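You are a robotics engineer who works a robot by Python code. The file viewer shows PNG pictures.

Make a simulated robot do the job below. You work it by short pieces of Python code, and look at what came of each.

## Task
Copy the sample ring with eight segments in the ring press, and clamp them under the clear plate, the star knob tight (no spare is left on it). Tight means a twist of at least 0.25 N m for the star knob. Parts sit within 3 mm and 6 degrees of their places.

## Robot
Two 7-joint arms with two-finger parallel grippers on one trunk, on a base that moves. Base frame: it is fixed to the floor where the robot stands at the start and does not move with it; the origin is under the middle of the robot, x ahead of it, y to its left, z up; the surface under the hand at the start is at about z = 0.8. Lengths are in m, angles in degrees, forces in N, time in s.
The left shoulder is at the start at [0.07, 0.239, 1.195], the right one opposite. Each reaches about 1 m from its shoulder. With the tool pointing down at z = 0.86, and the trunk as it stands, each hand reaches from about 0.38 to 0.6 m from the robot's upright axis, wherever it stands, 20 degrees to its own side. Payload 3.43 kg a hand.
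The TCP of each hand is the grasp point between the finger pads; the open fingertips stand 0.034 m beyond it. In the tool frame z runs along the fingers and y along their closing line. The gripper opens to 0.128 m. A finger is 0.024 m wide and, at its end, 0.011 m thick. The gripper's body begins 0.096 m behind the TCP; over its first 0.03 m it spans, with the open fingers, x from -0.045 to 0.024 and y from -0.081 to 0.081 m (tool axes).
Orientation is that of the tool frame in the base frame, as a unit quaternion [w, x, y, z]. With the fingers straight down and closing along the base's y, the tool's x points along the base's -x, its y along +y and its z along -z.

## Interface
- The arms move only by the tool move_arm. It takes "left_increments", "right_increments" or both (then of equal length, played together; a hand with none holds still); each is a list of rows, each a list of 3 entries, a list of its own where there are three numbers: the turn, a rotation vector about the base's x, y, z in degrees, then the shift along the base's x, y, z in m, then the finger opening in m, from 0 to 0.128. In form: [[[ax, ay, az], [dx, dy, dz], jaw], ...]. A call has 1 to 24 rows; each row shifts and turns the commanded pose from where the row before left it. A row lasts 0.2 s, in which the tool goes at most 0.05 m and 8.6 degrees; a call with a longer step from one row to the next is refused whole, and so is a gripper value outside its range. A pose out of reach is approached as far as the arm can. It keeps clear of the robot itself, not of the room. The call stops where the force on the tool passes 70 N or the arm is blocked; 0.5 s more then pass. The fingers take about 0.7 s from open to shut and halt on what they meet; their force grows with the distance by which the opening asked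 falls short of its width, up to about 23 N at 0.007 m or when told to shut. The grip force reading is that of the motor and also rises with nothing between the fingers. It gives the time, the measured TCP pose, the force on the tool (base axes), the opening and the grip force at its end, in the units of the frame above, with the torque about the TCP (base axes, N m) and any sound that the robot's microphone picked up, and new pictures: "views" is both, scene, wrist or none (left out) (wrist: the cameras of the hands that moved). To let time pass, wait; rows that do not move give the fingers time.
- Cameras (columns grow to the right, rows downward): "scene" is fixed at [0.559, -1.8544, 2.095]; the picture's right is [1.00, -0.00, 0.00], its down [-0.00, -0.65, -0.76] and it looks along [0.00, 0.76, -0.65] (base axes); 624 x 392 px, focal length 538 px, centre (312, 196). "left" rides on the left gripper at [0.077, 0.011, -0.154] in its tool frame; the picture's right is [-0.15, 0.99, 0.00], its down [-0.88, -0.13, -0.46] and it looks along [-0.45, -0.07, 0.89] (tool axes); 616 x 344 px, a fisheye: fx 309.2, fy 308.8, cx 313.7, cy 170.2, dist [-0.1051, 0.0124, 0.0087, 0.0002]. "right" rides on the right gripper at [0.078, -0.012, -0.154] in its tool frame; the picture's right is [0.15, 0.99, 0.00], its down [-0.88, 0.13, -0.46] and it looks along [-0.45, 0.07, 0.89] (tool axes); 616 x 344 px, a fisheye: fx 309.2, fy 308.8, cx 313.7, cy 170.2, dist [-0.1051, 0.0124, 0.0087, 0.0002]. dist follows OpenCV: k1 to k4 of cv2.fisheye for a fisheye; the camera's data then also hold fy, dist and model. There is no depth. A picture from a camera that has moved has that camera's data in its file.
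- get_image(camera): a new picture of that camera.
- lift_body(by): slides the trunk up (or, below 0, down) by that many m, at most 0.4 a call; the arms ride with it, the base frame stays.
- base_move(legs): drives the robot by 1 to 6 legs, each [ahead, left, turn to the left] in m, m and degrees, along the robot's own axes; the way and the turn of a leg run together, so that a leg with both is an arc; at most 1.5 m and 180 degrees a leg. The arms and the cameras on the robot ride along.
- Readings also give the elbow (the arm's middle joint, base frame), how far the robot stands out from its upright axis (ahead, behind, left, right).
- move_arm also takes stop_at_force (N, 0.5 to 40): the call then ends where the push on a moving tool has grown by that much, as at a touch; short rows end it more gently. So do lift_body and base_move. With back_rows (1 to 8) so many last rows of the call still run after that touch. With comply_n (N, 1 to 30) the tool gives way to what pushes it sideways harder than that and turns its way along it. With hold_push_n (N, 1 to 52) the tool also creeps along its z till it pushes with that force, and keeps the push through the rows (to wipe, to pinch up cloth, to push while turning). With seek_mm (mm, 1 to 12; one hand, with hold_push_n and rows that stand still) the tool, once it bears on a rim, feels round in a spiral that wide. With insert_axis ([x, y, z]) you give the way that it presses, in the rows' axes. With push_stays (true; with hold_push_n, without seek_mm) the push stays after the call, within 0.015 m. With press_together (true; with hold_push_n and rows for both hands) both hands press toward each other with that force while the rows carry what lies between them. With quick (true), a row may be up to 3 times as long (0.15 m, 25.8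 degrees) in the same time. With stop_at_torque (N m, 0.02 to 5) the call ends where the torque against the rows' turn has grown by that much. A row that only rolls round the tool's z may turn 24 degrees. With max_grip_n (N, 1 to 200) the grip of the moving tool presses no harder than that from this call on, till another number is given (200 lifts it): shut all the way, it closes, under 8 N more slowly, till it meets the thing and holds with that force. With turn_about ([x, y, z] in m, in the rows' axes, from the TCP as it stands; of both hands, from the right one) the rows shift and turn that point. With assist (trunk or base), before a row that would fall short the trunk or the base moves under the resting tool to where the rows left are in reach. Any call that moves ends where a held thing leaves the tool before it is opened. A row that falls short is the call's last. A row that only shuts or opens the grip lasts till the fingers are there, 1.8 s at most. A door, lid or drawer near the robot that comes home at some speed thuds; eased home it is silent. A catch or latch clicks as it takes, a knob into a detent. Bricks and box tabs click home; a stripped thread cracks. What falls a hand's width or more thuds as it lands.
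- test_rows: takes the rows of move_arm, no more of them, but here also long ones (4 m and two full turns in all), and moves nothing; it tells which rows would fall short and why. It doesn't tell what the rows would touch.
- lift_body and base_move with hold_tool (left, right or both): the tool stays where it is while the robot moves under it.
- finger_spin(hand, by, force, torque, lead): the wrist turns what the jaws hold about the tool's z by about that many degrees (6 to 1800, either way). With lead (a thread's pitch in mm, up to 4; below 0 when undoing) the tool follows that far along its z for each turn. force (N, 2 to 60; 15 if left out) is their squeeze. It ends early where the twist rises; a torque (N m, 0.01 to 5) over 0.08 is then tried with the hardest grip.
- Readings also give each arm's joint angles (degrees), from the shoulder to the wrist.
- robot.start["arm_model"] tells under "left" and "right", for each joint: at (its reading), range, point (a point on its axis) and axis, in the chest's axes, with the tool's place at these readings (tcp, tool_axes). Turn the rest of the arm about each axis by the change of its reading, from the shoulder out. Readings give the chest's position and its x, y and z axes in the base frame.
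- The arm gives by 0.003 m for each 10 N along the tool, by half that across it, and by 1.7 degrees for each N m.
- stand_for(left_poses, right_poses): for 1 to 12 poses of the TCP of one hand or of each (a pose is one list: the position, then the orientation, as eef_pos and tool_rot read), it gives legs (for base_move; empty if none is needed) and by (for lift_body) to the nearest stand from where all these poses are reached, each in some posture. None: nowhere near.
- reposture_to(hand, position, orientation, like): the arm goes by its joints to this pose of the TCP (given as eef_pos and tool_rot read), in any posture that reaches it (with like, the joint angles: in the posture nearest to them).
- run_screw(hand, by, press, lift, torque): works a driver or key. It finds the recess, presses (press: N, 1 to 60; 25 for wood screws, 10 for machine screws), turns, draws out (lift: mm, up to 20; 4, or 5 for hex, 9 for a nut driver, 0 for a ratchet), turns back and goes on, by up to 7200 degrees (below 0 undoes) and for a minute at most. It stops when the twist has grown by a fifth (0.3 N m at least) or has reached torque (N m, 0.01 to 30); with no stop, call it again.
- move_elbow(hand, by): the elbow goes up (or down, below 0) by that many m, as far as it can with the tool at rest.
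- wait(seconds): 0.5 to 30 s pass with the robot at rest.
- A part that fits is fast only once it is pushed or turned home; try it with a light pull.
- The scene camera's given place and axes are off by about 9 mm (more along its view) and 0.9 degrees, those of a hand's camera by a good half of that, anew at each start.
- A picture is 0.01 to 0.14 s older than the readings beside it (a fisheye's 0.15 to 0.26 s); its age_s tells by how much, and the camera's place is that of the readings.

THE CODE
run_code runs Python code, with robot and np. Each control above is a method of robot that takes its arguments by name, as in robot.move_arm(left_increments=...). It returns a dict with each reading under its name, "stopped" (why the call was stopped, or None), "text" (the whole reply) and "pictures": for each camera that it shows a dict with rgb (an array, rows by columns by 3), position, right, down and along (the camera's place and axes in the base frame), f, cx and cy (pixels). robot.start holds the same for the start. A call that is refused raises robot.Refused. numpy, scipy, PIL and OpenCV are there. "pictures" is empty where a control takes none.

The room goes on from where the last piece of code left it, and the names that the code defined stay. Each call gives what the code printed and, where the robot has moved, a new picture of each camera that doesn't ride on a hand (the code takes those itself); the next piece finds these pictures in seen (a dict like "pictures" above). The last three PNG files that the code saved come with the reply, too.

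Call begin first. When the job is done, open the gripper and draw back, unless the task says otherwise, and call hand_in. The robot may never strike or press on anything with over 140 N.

Request:
begin()

```text
The code runs in /workdir/runs/start0.
time: 0.0
left_eef_pos: [0.6264, -0.1261, 1.0806]
left_tool_rot: [0.0, -0.001, 1.0, 0.0]
left_ft_force: [-0.8, 0.2, 0.3]
left_moment: [-0.02, -0.03, 0.03]
left_grip_width: 0.1281
left_grip_force: 0.0
left_joint angles: [96.8, -3.4, -79.8, 68.4, 92.6, -101.4, 72.7]
left_elbow: [0.4907, 0.1821, 1.2508]
right_eef_pos: [0.3527, -0.4785, 1.0711]
right_tool_rot: [0.0, 0.0, 1.0, 0.0]
right_ft_force: [-0.1, -0.1, -1.2]
right_moment: [0.01, -0.02, -0.02]
right_grip_width: 0.1281
right_grip_force: 0.0
right_joint angles: [46.4, 93.0, -25.8, 131.5, -74.7, 103.8, -138.4]
right_elbow: [0.0848, -0.6644, 1.2209]
trunk travel left (down, up): [-0.675, 0.265]
robot x, y, heading: [0.001, 0.0014, -0.1]
stands out: [0.675, 0.299, 0.3, 0.747]
chest position: [0.0026, -0.0024, 1.1946]
chest axes: [[1.0, 0.0, -0.0034], [0.0, 1.0, 0.0024], [0.0034, -0.0024, 1.0]]
at 0 s; pictures: scene
```

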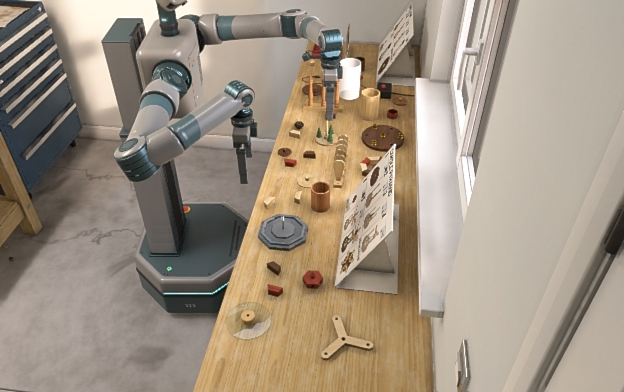

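```python
from PIL import Image
import cv2, json
print({k:(v if k not in('pictures',) else list(v.keys())) for k,v in robot.start.items()})
def save(p,name,scale=1,crop=None):
    im=Image.fromarray(p['rgb'] if isinstance(p,dict) else p)
    if crop: im=im.crop(crop)
    if scale!=1: im=im.resize((int(im.width*scale),int(im.height*scale)),Image.LANCZOS)
    im.save(name)
r=robot.get_image(camera='scene'); print(r.keys()); S0=r['pictures']['scene']
print({k:v for k,v in S0.items() if k!='rgb'})
save(S0,'s.png',4,(200,130,440,392))
L=robot.get_image(camera='left')['pictures']['left']; R=robot.get_image(camera='right')['pictures']['right']
print({k:v for k,v in L.items() if k!='rgb'})
save(L,'l.png',2); save(R,'r.png',2)
```

```text
{'stopped': None, 'text': 'time: 0.0\nleft_eef_pos: [0.6264, -0.1261, 1.0806]\nleft_tool_rot: [0.0, -0.001, 1.0, 0.0]\nleft_ft_force: [-0.8, 0.2, 0.3]\nleft_moment: [-0.02, -0.03, 0.03]\nleft_grip_width: 0.1281\nleft_grip_force: 0.0\nleft_joint angles: [96.8, -3.4, -79.8, 68.4, 92.6, -101.4, 72.7]\nleft_elbow: [0.4907, 0.1821, 1.2508]\nright_eef_pos: [0.3527, -0.4785, 1.0711]\nright_tool_rot: [0.0, 0.0, 1.0, 0.0]\nright_ft_force: [-0.1, -0.1, -1.2]\nright_moment: [0.01, -0.02, -0.02]\nright_grip_width: 0.1281\nright_grip_force: 0.0\nright_joint angles: [46.4, 93.0, -25.8, 131.5, -74.7, 103.8, -138.4]\nright_elbow: [0.0848, -0.6644, 1.2209]\ntrunk travel left (down, up): [-0.675, 0.265]\nrobot x, y, heading: [0.001, 0.0014, -0.1]\nstands out: [0.675, 0.299, 0.3, 0.747]\nchest position: [0.0026, -0.0024, 1.1946]\nchest axes: [[1.0, 0.0, -0.0034], [0.0, 1.0, 0.0024], [0.0034, -0.0024, 1.0]]', 'time': 0.0, 'left_eef_pos': [0.6264, -0.1261, 1.0806], 'left_tool_rot': [0.0, -0.001, 1.0, 0.0], 'left_ft_force': [-0.8, 0.2, 0.3], 'left_moment': [-0.02, -0.03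, 0.03], 'left_grip_width': 0.1281, 'left_grip_force': 0.0, 'left_joint angles': [96.8, -3.4, -79.8, 68.4, 92.6, -101.4, 72.7], 'left_elbow': [0.4907, 0.1821, 1.2508], 'right_eef_pos': [0.3527, -0.4785, 1.0711], 'right_tool_rot': [0.0, 0.0, 1.0, 0.0], 'right_ft_force': [-0.1, -0.1, -1.2], 'right_moment': [0.01, -0.02, -0.02], 'right_grip_width': 0.1281, 'right_grip_force': 0.0, 'right_joint angles': [46.4, 93.0, -25.8, 131.5, -74.7, 103.8, -138.4], 'right_elbow': [0.0848, -0.6644, 1.2209], 'trunk travel left (down, up)': [-0.675, 0.265], 'robot x, y, heading': [0.001, 0.0014, -0.1], 'stands out': [0.675, 0.299, 0.3, 0.747], 'chest position': [0.0026, -0.0024, 1.1946], 'chest axes': [[1.0, 0.0, -0.0034], [0.0, 1.0, 0.0024], [0.0034, -0.0024, 1.0]], 'pictures': ['scene', 'right', 'left'], 'arm_model': {'left': {'at': [96.78, -3.36, -79.82, 68.42, 92.64, -101.41, 72.73], 'range': [[-66.0, 170.0], [-23.0, 147.0], [-147.0, 147.0], [2.0, 144.0], [-164.0, 164.0], [-115.0, 115.0], [-172.0, 172.0]], 'point': [[0.066, 0.1662, 0.0002], [0.066, 0.2424, 0.0], [0.1933, 0.2349, 0.0156], [0.4879, 0.1853, 0.0576], [0.5503, 0.0947, 0.0811], [0.617, -0.1193, 0.1277], [0.6173, -0.1195, 0.0727]], 'axis': [[0.0, -1.0, 0.0024], [-0.1215, 0.0024, 0.9926], [-0.9909, 0.0583, -0.1214], [0.1093, -0.1789, -0.9778], [-0.2913, 0.9347, -0.2036], [-0.9544, -0.2985, -0.0049], [-0.0064, 0.0041, 1.0]], 'slides': [False, False, False, False, False, False, False], 'tcp': [0.6185, -0.1202, -0.1083], 'tool_axes': [[-1.0, -0.0017, -0.0064], [-0.0017, 1.0, -0.0042], [0.0064, -0.0041, -1.0]]}, 'right': {'at': [46.4, 92.96, -25.83, 131.54, -74.7, 103.81, -138.42], 'range': [[-66.0, 170.0], [-23.0, 147.0], [-147.0, 147.0], [2.0, 144.0], [-164.0, 164.0], [-115.0, 115.0], [-172.0, 172.0]], 'point': [[0.066, -0.1604,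 0.001], [0.066, -0.2365, 0.0012], [0.0611, -0.3648, 0.006], [0.0804, -0.665, 0.029], [0.1777, -0.6203, 0.0635], [0.3436, -0.4724, 0.1186], [0.3439, -0.4727, 0.0636]], 'axis': [[0.0, -1.0, 0.0024], [-0.6871, -0.0018, -0.7265], [-0.0375, -0.9986, 0.0379], [-0.3537, 0.0488, 0.9341], [0.7245, 0.646, 0.2406], [-0.664, 0.7477, -0.008], [0.0067, -0.0047, -1.0]], 'slides': [False, False, False, False, False, False, False], 'tcp': [0.3452, -0.4736, -0.1174], 'tool_axes': [[-1.0, -0.0005, -0.0067], [-0.0005, 1.0, -0.0047], [0.0067, -0.0047, -1.0]]}}}
dict_keys(['stopped', 'text', 'taken', 'pictures'])
{'position': array([ 0.559 , -1.8544,  2.095 ]), 'right': array([ 1.    , -0.0024,  0.    ]), 'down': array([-0.0016, -0.654 , -0.7565]), 'along': array([ 0.0018,  0.7565, -0.654 ]), 'f': 538.5, 'cx': 312.0, 'cy': 196.0, 'age_s': 0.017}
{'position': array([ 0.5473, -0.1149,  1.235 ]), 'right': array([1.453e-01, 9.894e-01, 8.000e-04]), 'down': array([ 0.8804, -0.1296,  0.456 ]), 'along': array([ 0.4513, -0.0655, -0.8899]), 'f': 309.2, 'cx': 313.7, 'cy': 170.2, 'fy': 308.8, 'dist': array([-0.1051,  0.0124,  0.0087,  0.0002]), 'model': 'fisheye', 'age_s': 0.16}
at 0 s; pictures: s.png, l.png, r.png
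```

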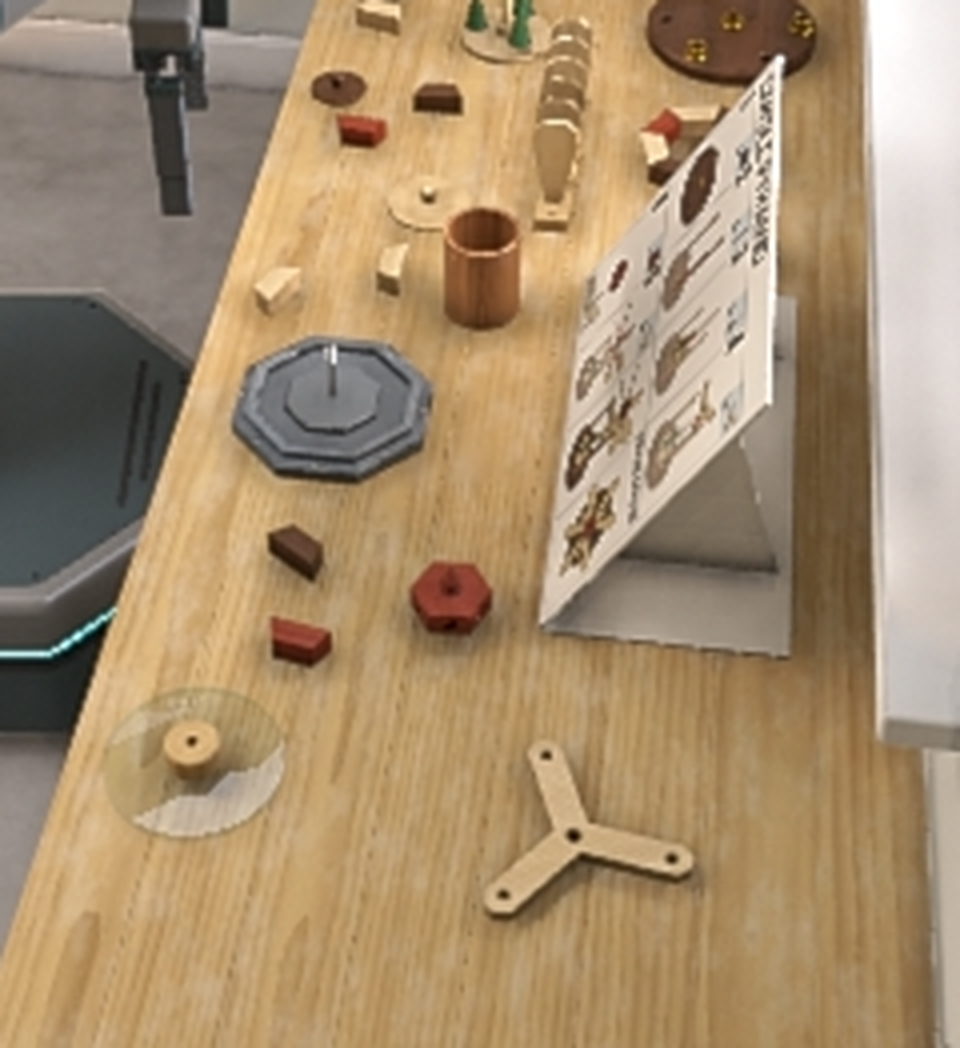

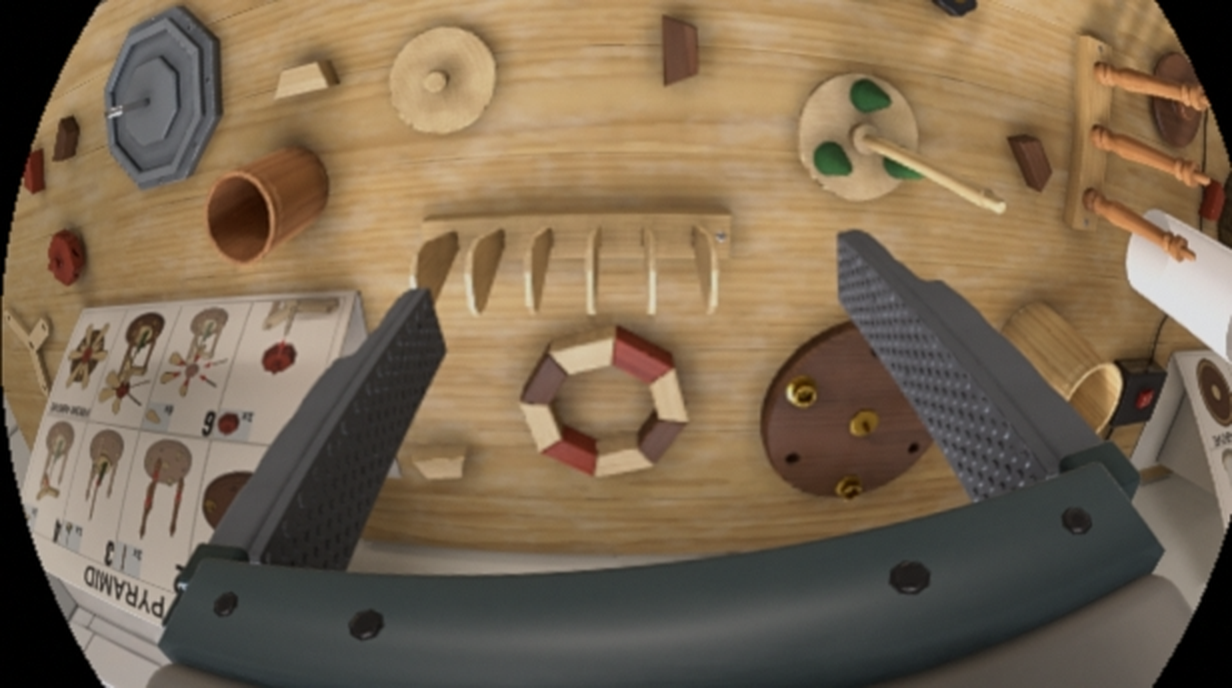

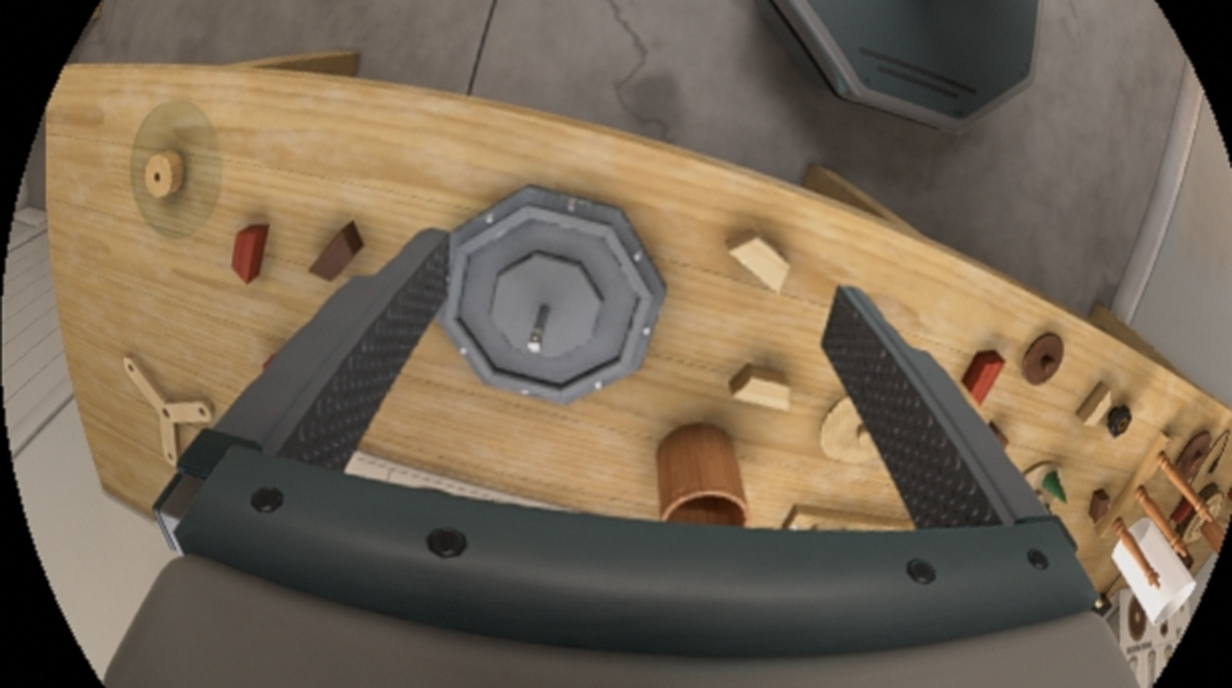

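```python
save(S0,'s.png',6,(260,0,440,170))
save(L,'l.png',5,(230,130,380,260)); save(R,'r.png',6,(460,130,616,320))
```

```text
at 0 s; pictures: s.png, l.png, r.png
```

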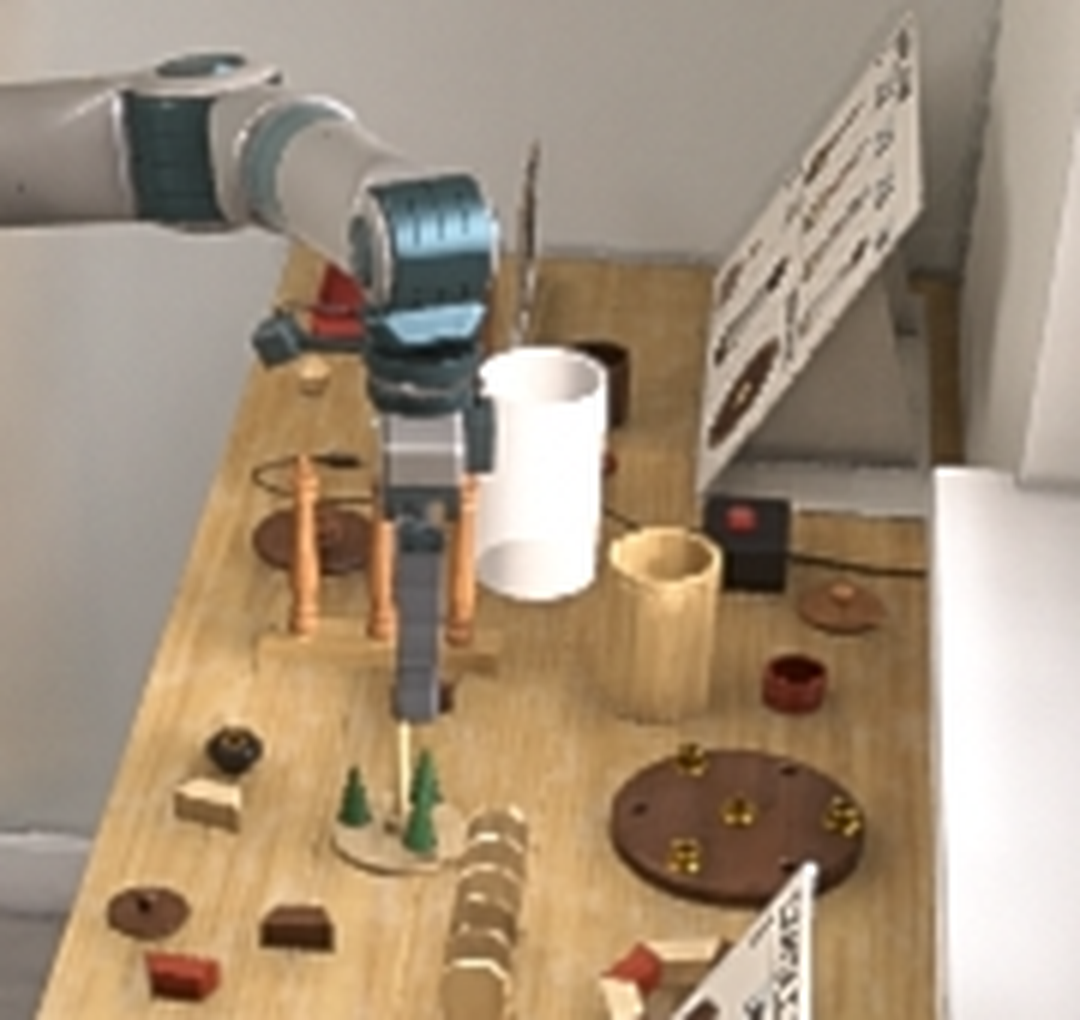

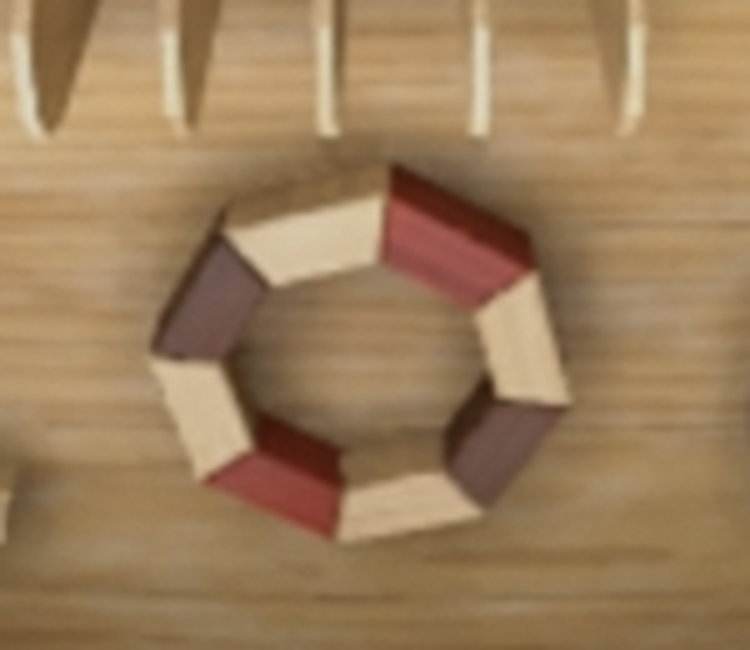

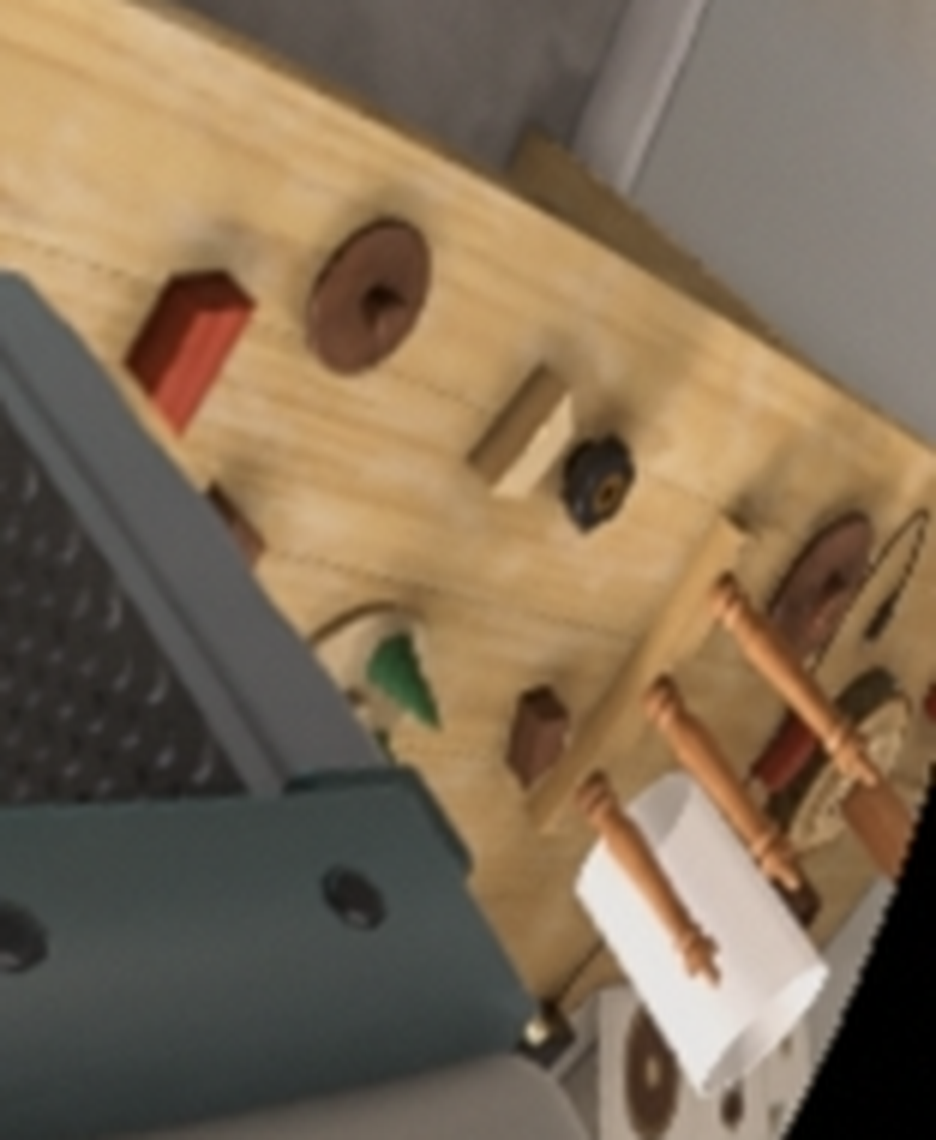

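```python
from scipy.spatial.transform import Rotation as Rot
def cam_axes(p): 
    return np.array([p['right'],p['down'],p['along']],float)
def proj(p,X):
    X=np.asarray(X,float); sh=X.shape[:-1]
    c=(X.reshape(-1,3)-np.array(p['position']))@cam_axes(p).T
    if p.get('model')=='fisheye':
        r=np.hypot(c[:,0],c[:,1]); th=np.arctan2(r,c[:,2]); k=p['dist']
        td=th*(1+k[0]*th**2+k[1]*th**4+k[2]*th**6+k[3]*th**8)
        s=td/np.maximum(r,1e-9)
        uv=np.stack([p['cx']+p['f']*c[:,0]*s,p['cy']+p['fy']*c[:,1]*s],1)
    else:
        uv=np.stack([p['cx']+p['f']*c[:,0]/c[:,2],p['cy']+p['f']*c[:,1]/c[:,2]],1)
    return uv.reshape(*sh,2)
def ray(p,uv):
    u,v=uv
    if p.get('model')=='fisheye':
        a=(u-p['cx'])/p['f']; b=(v-p['cy'])/p['fy']; td=np.hypot(a,b); k=p['dist']; th=td
        for i in range(20):
            f=th*(1+k[0]*th**2+k[1]*th**4+k[2]*th**6+k[3]*th**8)-td
            df=1+3*k[0]*th**2+5*k[1]*th**4+7*k[2]*th**6+9*k[3]*th**8
            th-=f/df
        s=np.sin(th)/max(td,1e-9); c=np.array([a*s,b*s,np.cos(th)])
    else:
        c=np.array([(u-p['cx'])/p['f'],(v-p['cy'])/p['f'],1]); c/=np.linalg.norm(c)
    d=np.linalg.solve(cam_axes(p),c)
    return d/np.linalg.norm(d)
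def bp(p,uv,z):
    d=ray(p,uv); o=np.array(p['position']); return o+d*(z-o[2])/d[2]
def ortho(p,x0,x1,y0,y1,z,res=0.0005,grid=0.05,name=None):
    # picture: up = +x, left = +y
    xs=np.arange(x1,x0,-res); ys=np.arange(y1,y0,-res)
    X,Y=np.meshgrid(xs,ys,indexing='ij')
    uv=proj(p,np.stack([X,Y,np.full_like(X,z)],-1)).astype(np.float32)
    im=cv2.remap(p['rgb'],uv[...,0],uv[...,1],cv2.INTER_CUBIC)
    im=np.ascontiguousarray(im)
    if grid:
        for gx in np.arange(np.ceil(x0/grid)*grid,x1,grid):
            r=int(round((x1-gx)/res)); cv2.line(im,(0,r),(10,r),(0,0,255),1); cv2.putText(im,'%.3f'%gx,(12,r+4),0,0.4,(0,0,255),1)
            for gy in np.arange(np.ceil(y0/grid)*grid,y1,grid):
                c=int(round((y1-gy)/res)); cv2.drawMarker(im,(c,r),(0,0,255),cv2.MARKER_CROSS,5)
        for gy in np.arange(np.ceil(y0/grid)*grid,y1,grid):
            c=int(round((y1-gy)/res)); cv2.putText(im,'%.3f'%gy,(c-20,12),0,0.4,(0,0,255),1)
    if name: Image.fromarray(im).save(name)
    return im
ortho(S0,0.25,0.95,-1.1,0.7,0.8,0.0012,0.1,'s.png')
ortho(L,0.3,0.9,-0.7,0.4,0.8,0.0008,0.1,'l.png')
ortho(R,0.2,0.8,-1.0,0.2,0.8,0.0008,0.1,'r.png');
```

```text
at 0 s; pictures: s.png, l.png, r.png
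```

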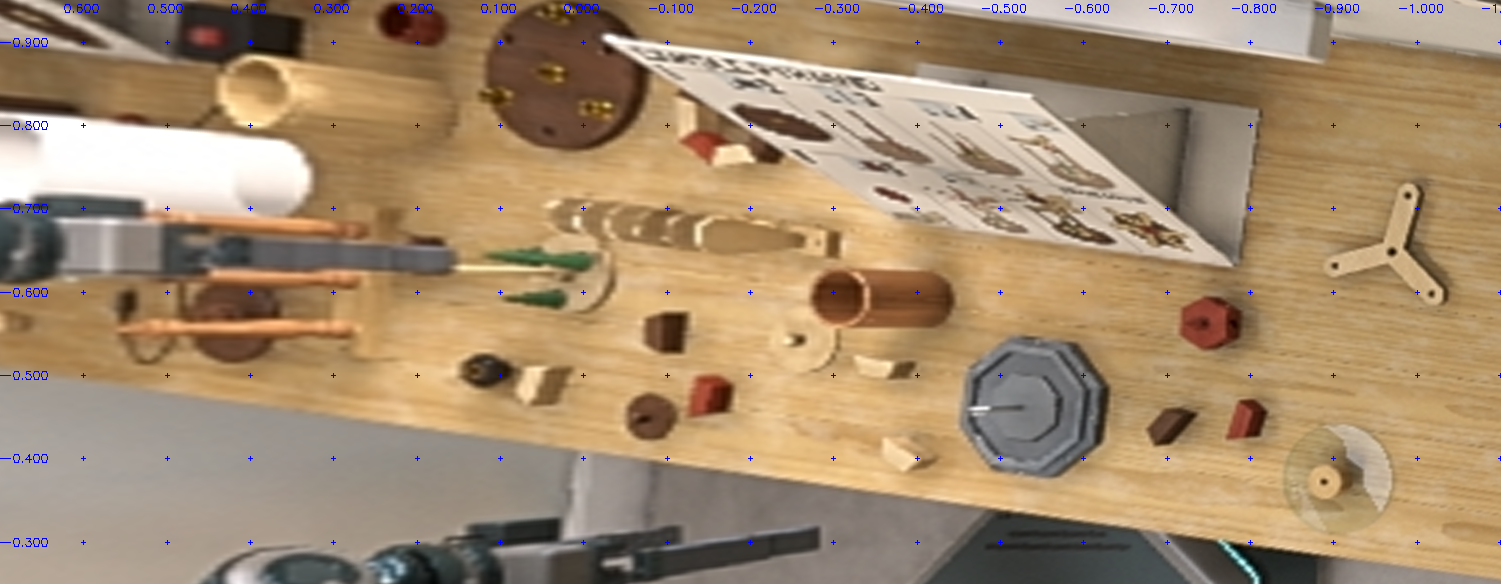

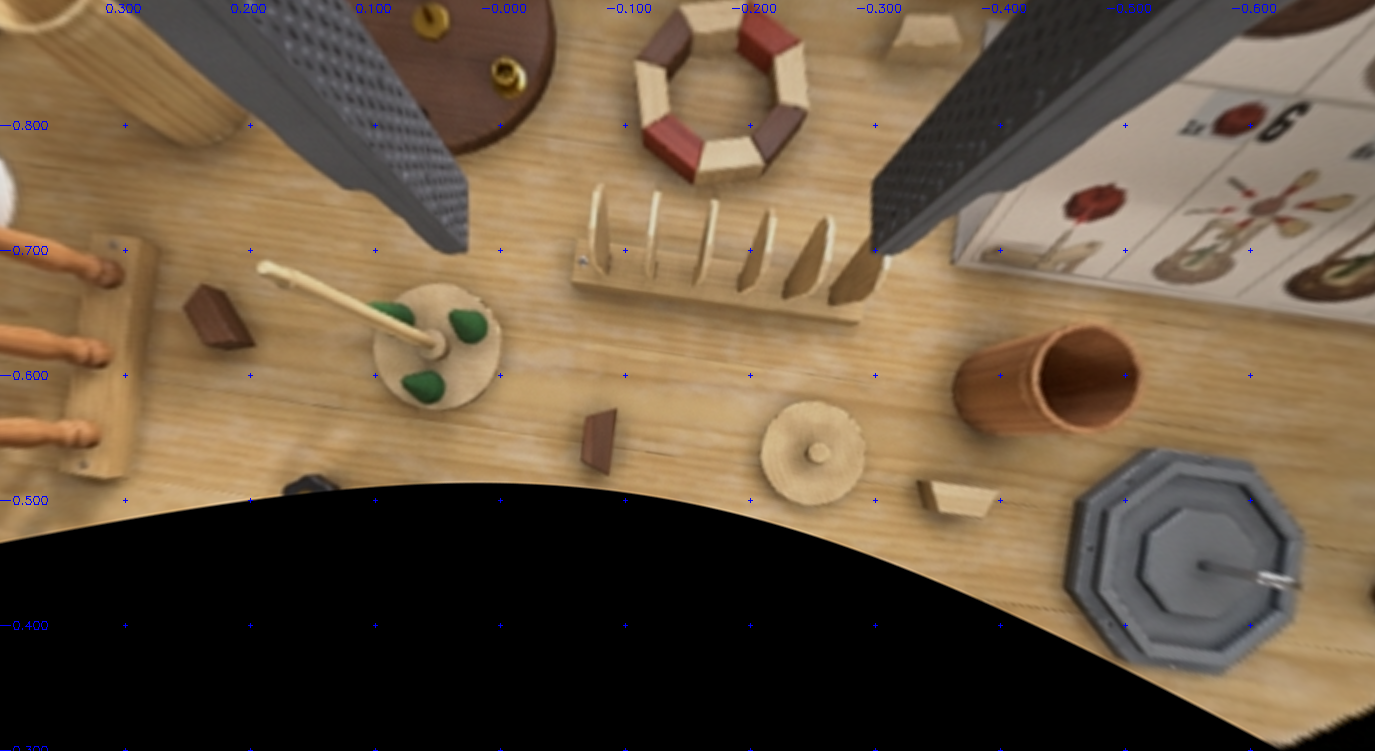

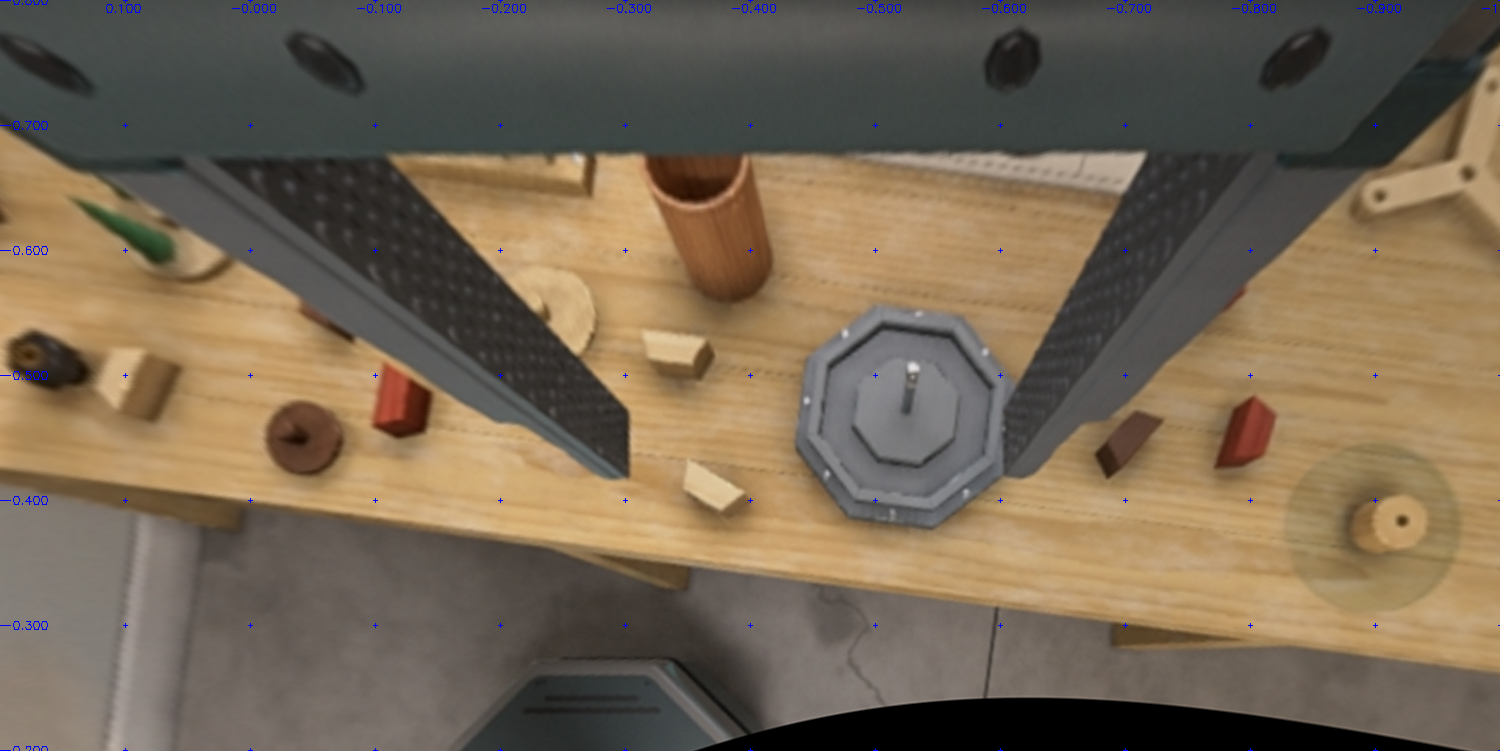

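```python
ST={'r':robot.start}
LOG=[]
def upd(r):
    ST['r']=r; return r
def pose(h):
    r=ST['r']; q=r[h+'_tool_rot']; return np.array(r[h+'_eef_pos'],float),Rot.from_quat([q[1],q[2],q[3],q[0]])
R0=Rot.from_matrix(np.diag([-1.,1,-1]))
def down(yaw,tilt=None):
    R=Rot.from_euler('z',yaw,degrees=True)*R0
    return R
def yaw_of(R):
    y=R.as_matrix()[:,1]; return np.degrees(np.arctan2(-y[0],y[1]))
def wxyz(R):
    q=R.as_quat(); return [float(q[3]),float(q[0]),float(q[1]),float(q[2])]
JAW={'left':0.128,'right':0.128}
def mkrows(h,p,R=None,jaw=None,step=0.04,astep=8.0,rv=None,p0R0=None):
    p0,Rc=pose(h) if p0R0 is None else p0R0
    d=np.array(p,float)-p0 if p is not None else np.zeros(3)
    if rv is None: rv=np.zeros(3) if R is None else (R*Rc.inv()).as_rotvec(degrees=True)
    rv=np.array(rv,float)
    n=int(max(1,np.ceil(np.linalg.norm(d)/step),np.ceil(np.linalg.norm(rv)/astep)))
    j=JAW[h] if jaw is None else jaw
    return [[(rv/n).tolist(),(d/n).tolist(),float(j)] for i in range(n)]
def brief(r,h):
    p,R=pose(h)
    zt=R.as_matrix()[:,2]
    print(f"t={r['time']:.1f} {h} p={np.round(p,4).tolist()} yaw={yaw_of(R):.1f} tilt={np.round(np.degrees(zt[:2]),1).tolist()} F={r[h+'_ft_force']} M={r[h+'_moment']} w={r[h+'_grip_width']} gf={r[h+'_grip_force']} j={r[h+'_joint angles']} stop={r['stopped']}")
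    for k in r:
        if 'sound' in k or 'heard' in k or 'note' in k or 'short' in k: print('   ',k,r[k])
def extra(r):
    known=('time','left_','right_','trunk travel','robot x','stands out','chest ')
    for l in r['text'].split('\n'):
        if not l.startswith(known) and l.strip(): print('   >>',l)
def play(h,rows,quiet=False,**kw):
    for i in range(0,len(rows),24):
        r=upd(robot.move_arm(**{h+'_increments':rows[i:i+24]},**kw))
        JAW[h]=rows[min(i+23,len(rows)-1)][2]
        extra(r)
        if r['stopped']: break
    if not quiet or r['stopped']: brief(r,h)
    return r
def go(h,p=None,R=None,jaw=None,step=0.04,astep=8.0,rv=None,quiet=False,**kw):
    return play(h,mkrows(h,p,R,jaw,step,astep,rv),quiet,**kw)
def test(h,p=None,R=None,rv=None):
    r=robot.test_rows(**{h+'_increments':mkrows(h,p,R,None,0.1,20,rv)}); print(r['text']); return r
PICS=[]
def snap(h,wait=True):
    if wait: upd(robot.wait(seconds=0.5))
    p=robot.get_image(camera=h)['pictures'][h]
    p=dict(p); p['hand']=h; p['tcp'],p['R']=pose(h); p['id']=len(PICS); p['base']=ST['r']['robot x, y, heading']; PICS.append(p)
    return p
go('left',[0.60,-0.126,1.17])
a=snap('left')
test('left',[0.5,0.35,1.17])
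r=go('left',[0.5,0.35,1.17])
b=snap('left')
save(a,'a.png',2); save(b,'b.png',2)
```

```text
>> left joints allow a turn about the tool's z of: [240.0, -100.0]
t=1.9 left p=[0.5984, -0.1255, 1.1716] yaw=0.1 tilt=[-0.1, -0.0] F=[0.3, -0.4, 0.2] M=[-0.05, -0.02, -0.02] w=0.1281 gf=0.1 j=[107.5, -3.1, -82.1, 68.3, 103.9, -102.5, 74.2] stop=None
every row is in reach
   >> left joints allow a turn about the tool's z of: [230.0, -120.0]
t=5.8 left p=[0.4998, 0.351, 1.1721] yaw=0.1 tilt=[-0.1, -0.0] F=[0.8, -0.6, -0.3] M=[0.0, 0.0, 0.01] w=0.1281 gf=0.0 j=[113.9, 60.0, -86.2, 111.4, 110.8, -107.9, 55.2] stop=None
at 6 s; pictures: scene, a.png, b.png
```

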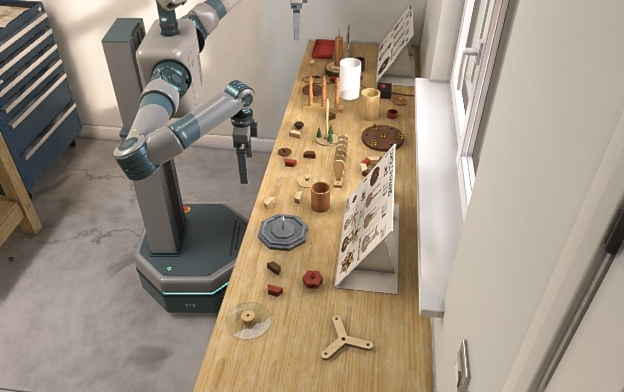

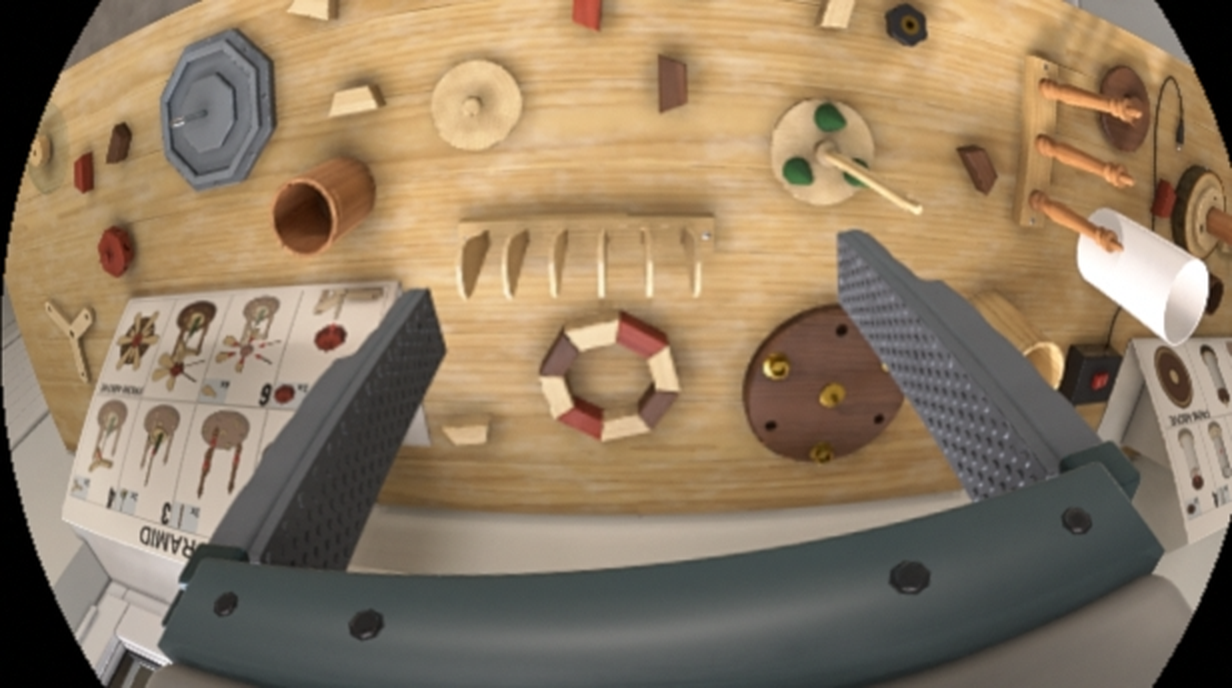

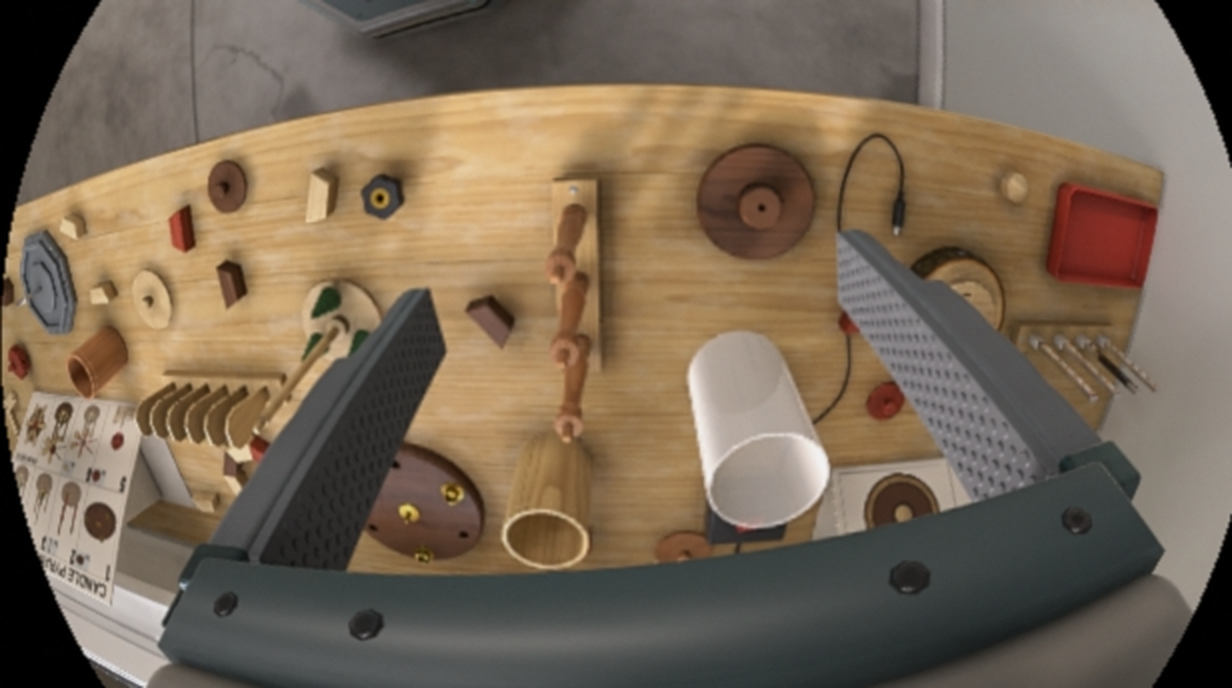

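```python
CR=[]
go('right',[0.45,-0.52,1.04],down(0)); CR.append(snap('right'))
for yw in (45,90,-30,-60,135,180): 
    print(yw); test('right',[0.45,-0.52,1.04],rv=[0,0,yw])
save(CR[0],'a.png',2)
```

```text
>> right joints allow a turn about the tool's z of: [320.0, -20.0]
t=8.3 right p=[0.4496, -0.519, 1.0414] yaw=-0.0 tilt=[0.0, 0.0] F=[0.0, 0.2, 0.2] M=[-0.02, -0.01, -0.01] w=0.1281 gf=0.1 j=[49.5, 79.0, -29.7, 114.4, -88.3, 111.3, -148.2] stop=None
45
right hand would fall short: row 2, 3 (row 2: joint 6, 7 at its end (1 is at the shoulder); short by 0.002 m and 5.0 degrees; another posture of the arm reaches the last pose; with assist the robot looks for a place from which the rows are in reach)
90
right hand would fall short: row 2, 3, 4, 5 (row 2: joint 6, 7 at its end (1 is at the shoulder); short by 0.002 m and 11.0 degrees; another posture of the arm reaches the last pose; with assist the robot looks for a place from which the rows are in reach)
-30
every row is in reach
-60
every row is in reach
135
right hand would fall short: row 2, 3, 4, 5, 6, 7 (row 2: joint 6, 7 at its end (1 is at the shoulder); short by 0.003 m and 13.0 degrees; another posture of the arm reaches the last pose; with assist the robot looks for a place from which the rows are in reach)
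180
right hand would fall short: row 2, 3, 4, 5, 6, 7, 8, 9 (row 2: joint 6, 7 at its end (1 is at the shoulder); short by 0.003 m and 16.0 degrees; another posture of the arm reaches the last pose; with assist the robot looks for a place from which the rows are in reach)
at 9 s; pictures: scene, a.png
```

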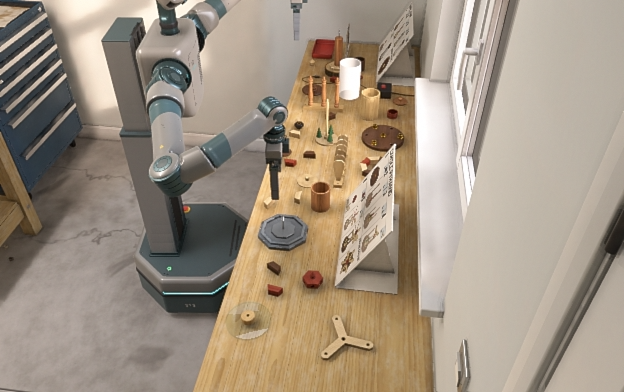

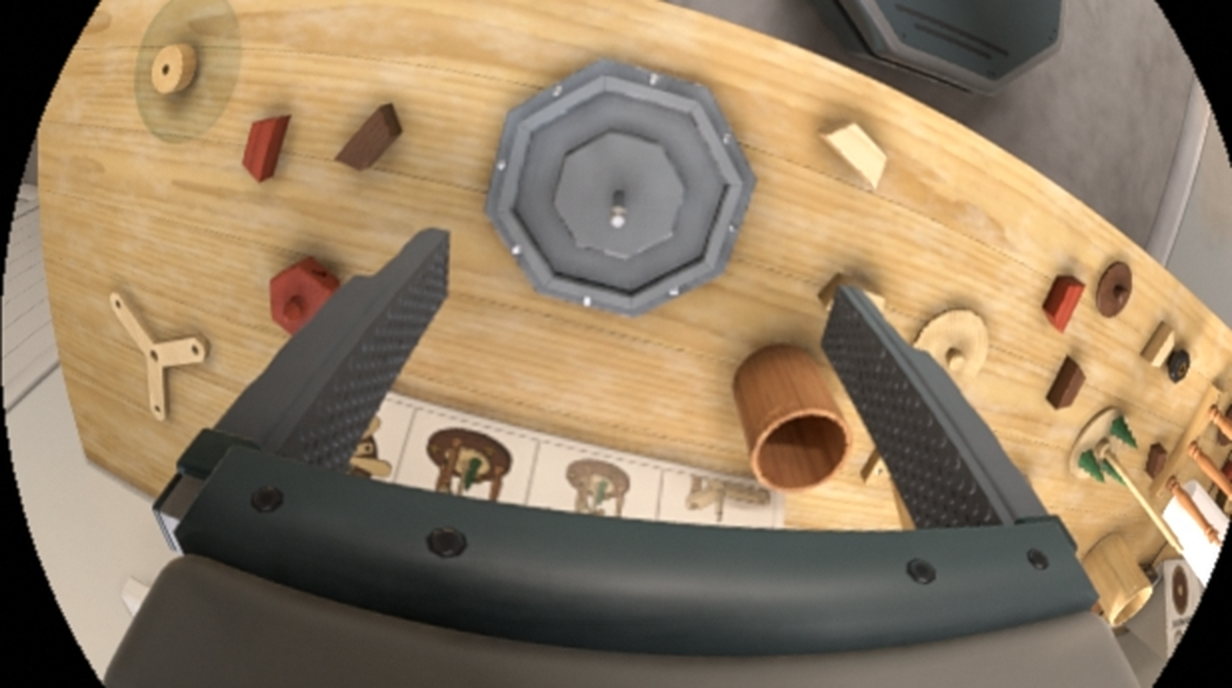

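```python
def goy(h,p,yaw,jaw=None,tilt=(0,0),**kw):
    # yaw is tracked unwrapped in YAW[h]
    p0,Rc=pose(h)
    y0=yaw_of(Rc); y0=y0+360*np.round((YAW[h]-y0)/360)
    Rt=Rot.from_rotvec([tilt[0],tilt[1],0],degrees=True)*down(yaw)
    p=p0 if p is None else np.array(p,float)
    step=kw.pop('step',0.04); astep=kw.pop('astep',8.0)
    t0=(Rc*down(y0).inv()).as_rotvec(degrees=True); t1=np.array([tilt[0],tilt[1],0.])
    n=int(max(1,np.ceil(np.linalg.norm(p-p0)/step),np.ceil((abs(yaw-y0)+np.linalg.norm(t1-t0))/astep)))
    j=JAW[h] if jaw is None else jaw
    rows=[];Rp=Rc
    for i in range(1,n+1):
        s=i/n; Ri=Rot.from_rotvec(t0+(t1-t0)*s,degrees=True)*down(y0+(yaw-y0)*s)
        rows.append([(Ri*Rp.inv()).as_rotvec(degrees=True).tolist(),((p-p0)/n).tolist(),float(j)]); Rp=Ri
    if kw.pop('dry',False):
        m=int(np.ceil(len(rows)/24)); 
        if m>1: return goy(h,p,yaw,jaw,tilt,step=step*m,astep=astep*m,dry=True)
        t=robot.test_rows(**{h+'_increments':rows})['text']; print(t); return t
    r=play(h,rows,**kw)
    y=yaw_of(pose(h)[1]); ref=yaw if not r['stopped'] else (y0+yaw)/2
    YAW[h]=y+360*np.round((ref-y)/360)
    return r
YAW={'left':0.,'right':0.}
for p,yw,t in [([0.45,-0.52,0.97],-45,(0,0)),([0.46,-0.55,1.0],-90,(0,0)),([0.46,-0.55,0.97],-135,(0,0)),([0.46,-0.55,1.02],-180,(0,0)),([0.46,-0.55,0.97],-225,(0,0)),([0.46,-0.55,1.0],-270,(0,0))]:
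    goy('right',p,yw,tilt=t); CR.append(snap('right'))
save(CR[2],'a.png',2);save(CR[4],'b.png',2);save(CR[5],'c.png',2)
```

```text
>> right joints allow a turn about the tool's z of: [270.0, -60.0]
t=10.6 right p=[0.4496, -0.5218, 0.9721] yaw=-44.9 tilt=[-0.1, 0.0] F=[-0.2, -0.3, -0.2] M=[-0.02, -0.04, 0.01] w=0.1281 gf=0.1 j=[40.1, 81.5, -32.7, 115.4, -92.7, 99.6, -104.9] stop=None
   >> right joints allow a turn about the tool's z of: [230.0, -100.0]
t=12.8 right p=[0.4593, -0.549, 0.9993] yaw=-89.8 tilt=[0.1, -0.6] F=[0.2, -0.2, -0.2] M=[0.02, -0.03, 0.01] w=0.1281 gf=0.1 j=[42.9, 81.2, -30.7, 110.8, -92.4, 103.9, -64.3] stop=None
   >> right joints allow a turn about the tool's z of: [190.0, -150.0]
t=15.1 right p=[0.4592, -0.5478, 0.9694] yaw=-134.8 tilt=[-0.1, 0.2] F=[0.0, 0.5, 0.6] M=[0.02, -0.03, 0.0] w=0.1281 gf=0.0 j=[38.9, 81.5, -31.5, 110.6, -93.4, 99.4, -19.9] stop=None
   >> right joints allow a turn about the tool's z of: [140.0, -190.0]
t=17.4 right p=[0.46, -0.5513, 1.0187] yaw=179.4 tilt=[-0.1, 0.0] F=[0.3, -0.1, -0.3] M=[0.0, -0.04, -0.01] w=0.1281 gf=0.2 j=[44.6, 80.3, -28.6, 109.7, -91.2, 107.7, 25.8] stop=None
   >> right joints allow a turn about the tool's z of: [100.0, -240.0]
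t=19.6 right p=[0.4605, -0.5505, 0.97] yaw=135.1 tilt=[-0.3, -0.0] F=[0.6, 0.1, -0.4] M=[-0.03, -0.01, 0.0] w=0.1281 gf=0.0 j=[38.3, 81.1, -30.3, 110.4, -93.8, 100.3, 70.0] stop=None
   >> right joints allow a turn about the tool's z of: [50.0, -280.0]
t=21.9 right p=[0.4588, -0.5487, 0.9991] yaw=90.1 tilt=[-0.3, -0.2] F=[-0.1, 0.0, -0.3] M=[0.04, 0.0, -0.02] w=0.1281 gf=0.1 j=[41.2, 80.3, -28.3, 110.4, -92.5, 105.0, 115.5] stop=None
at 22 s; pictures: scene, a.png, b.png, c.png
```

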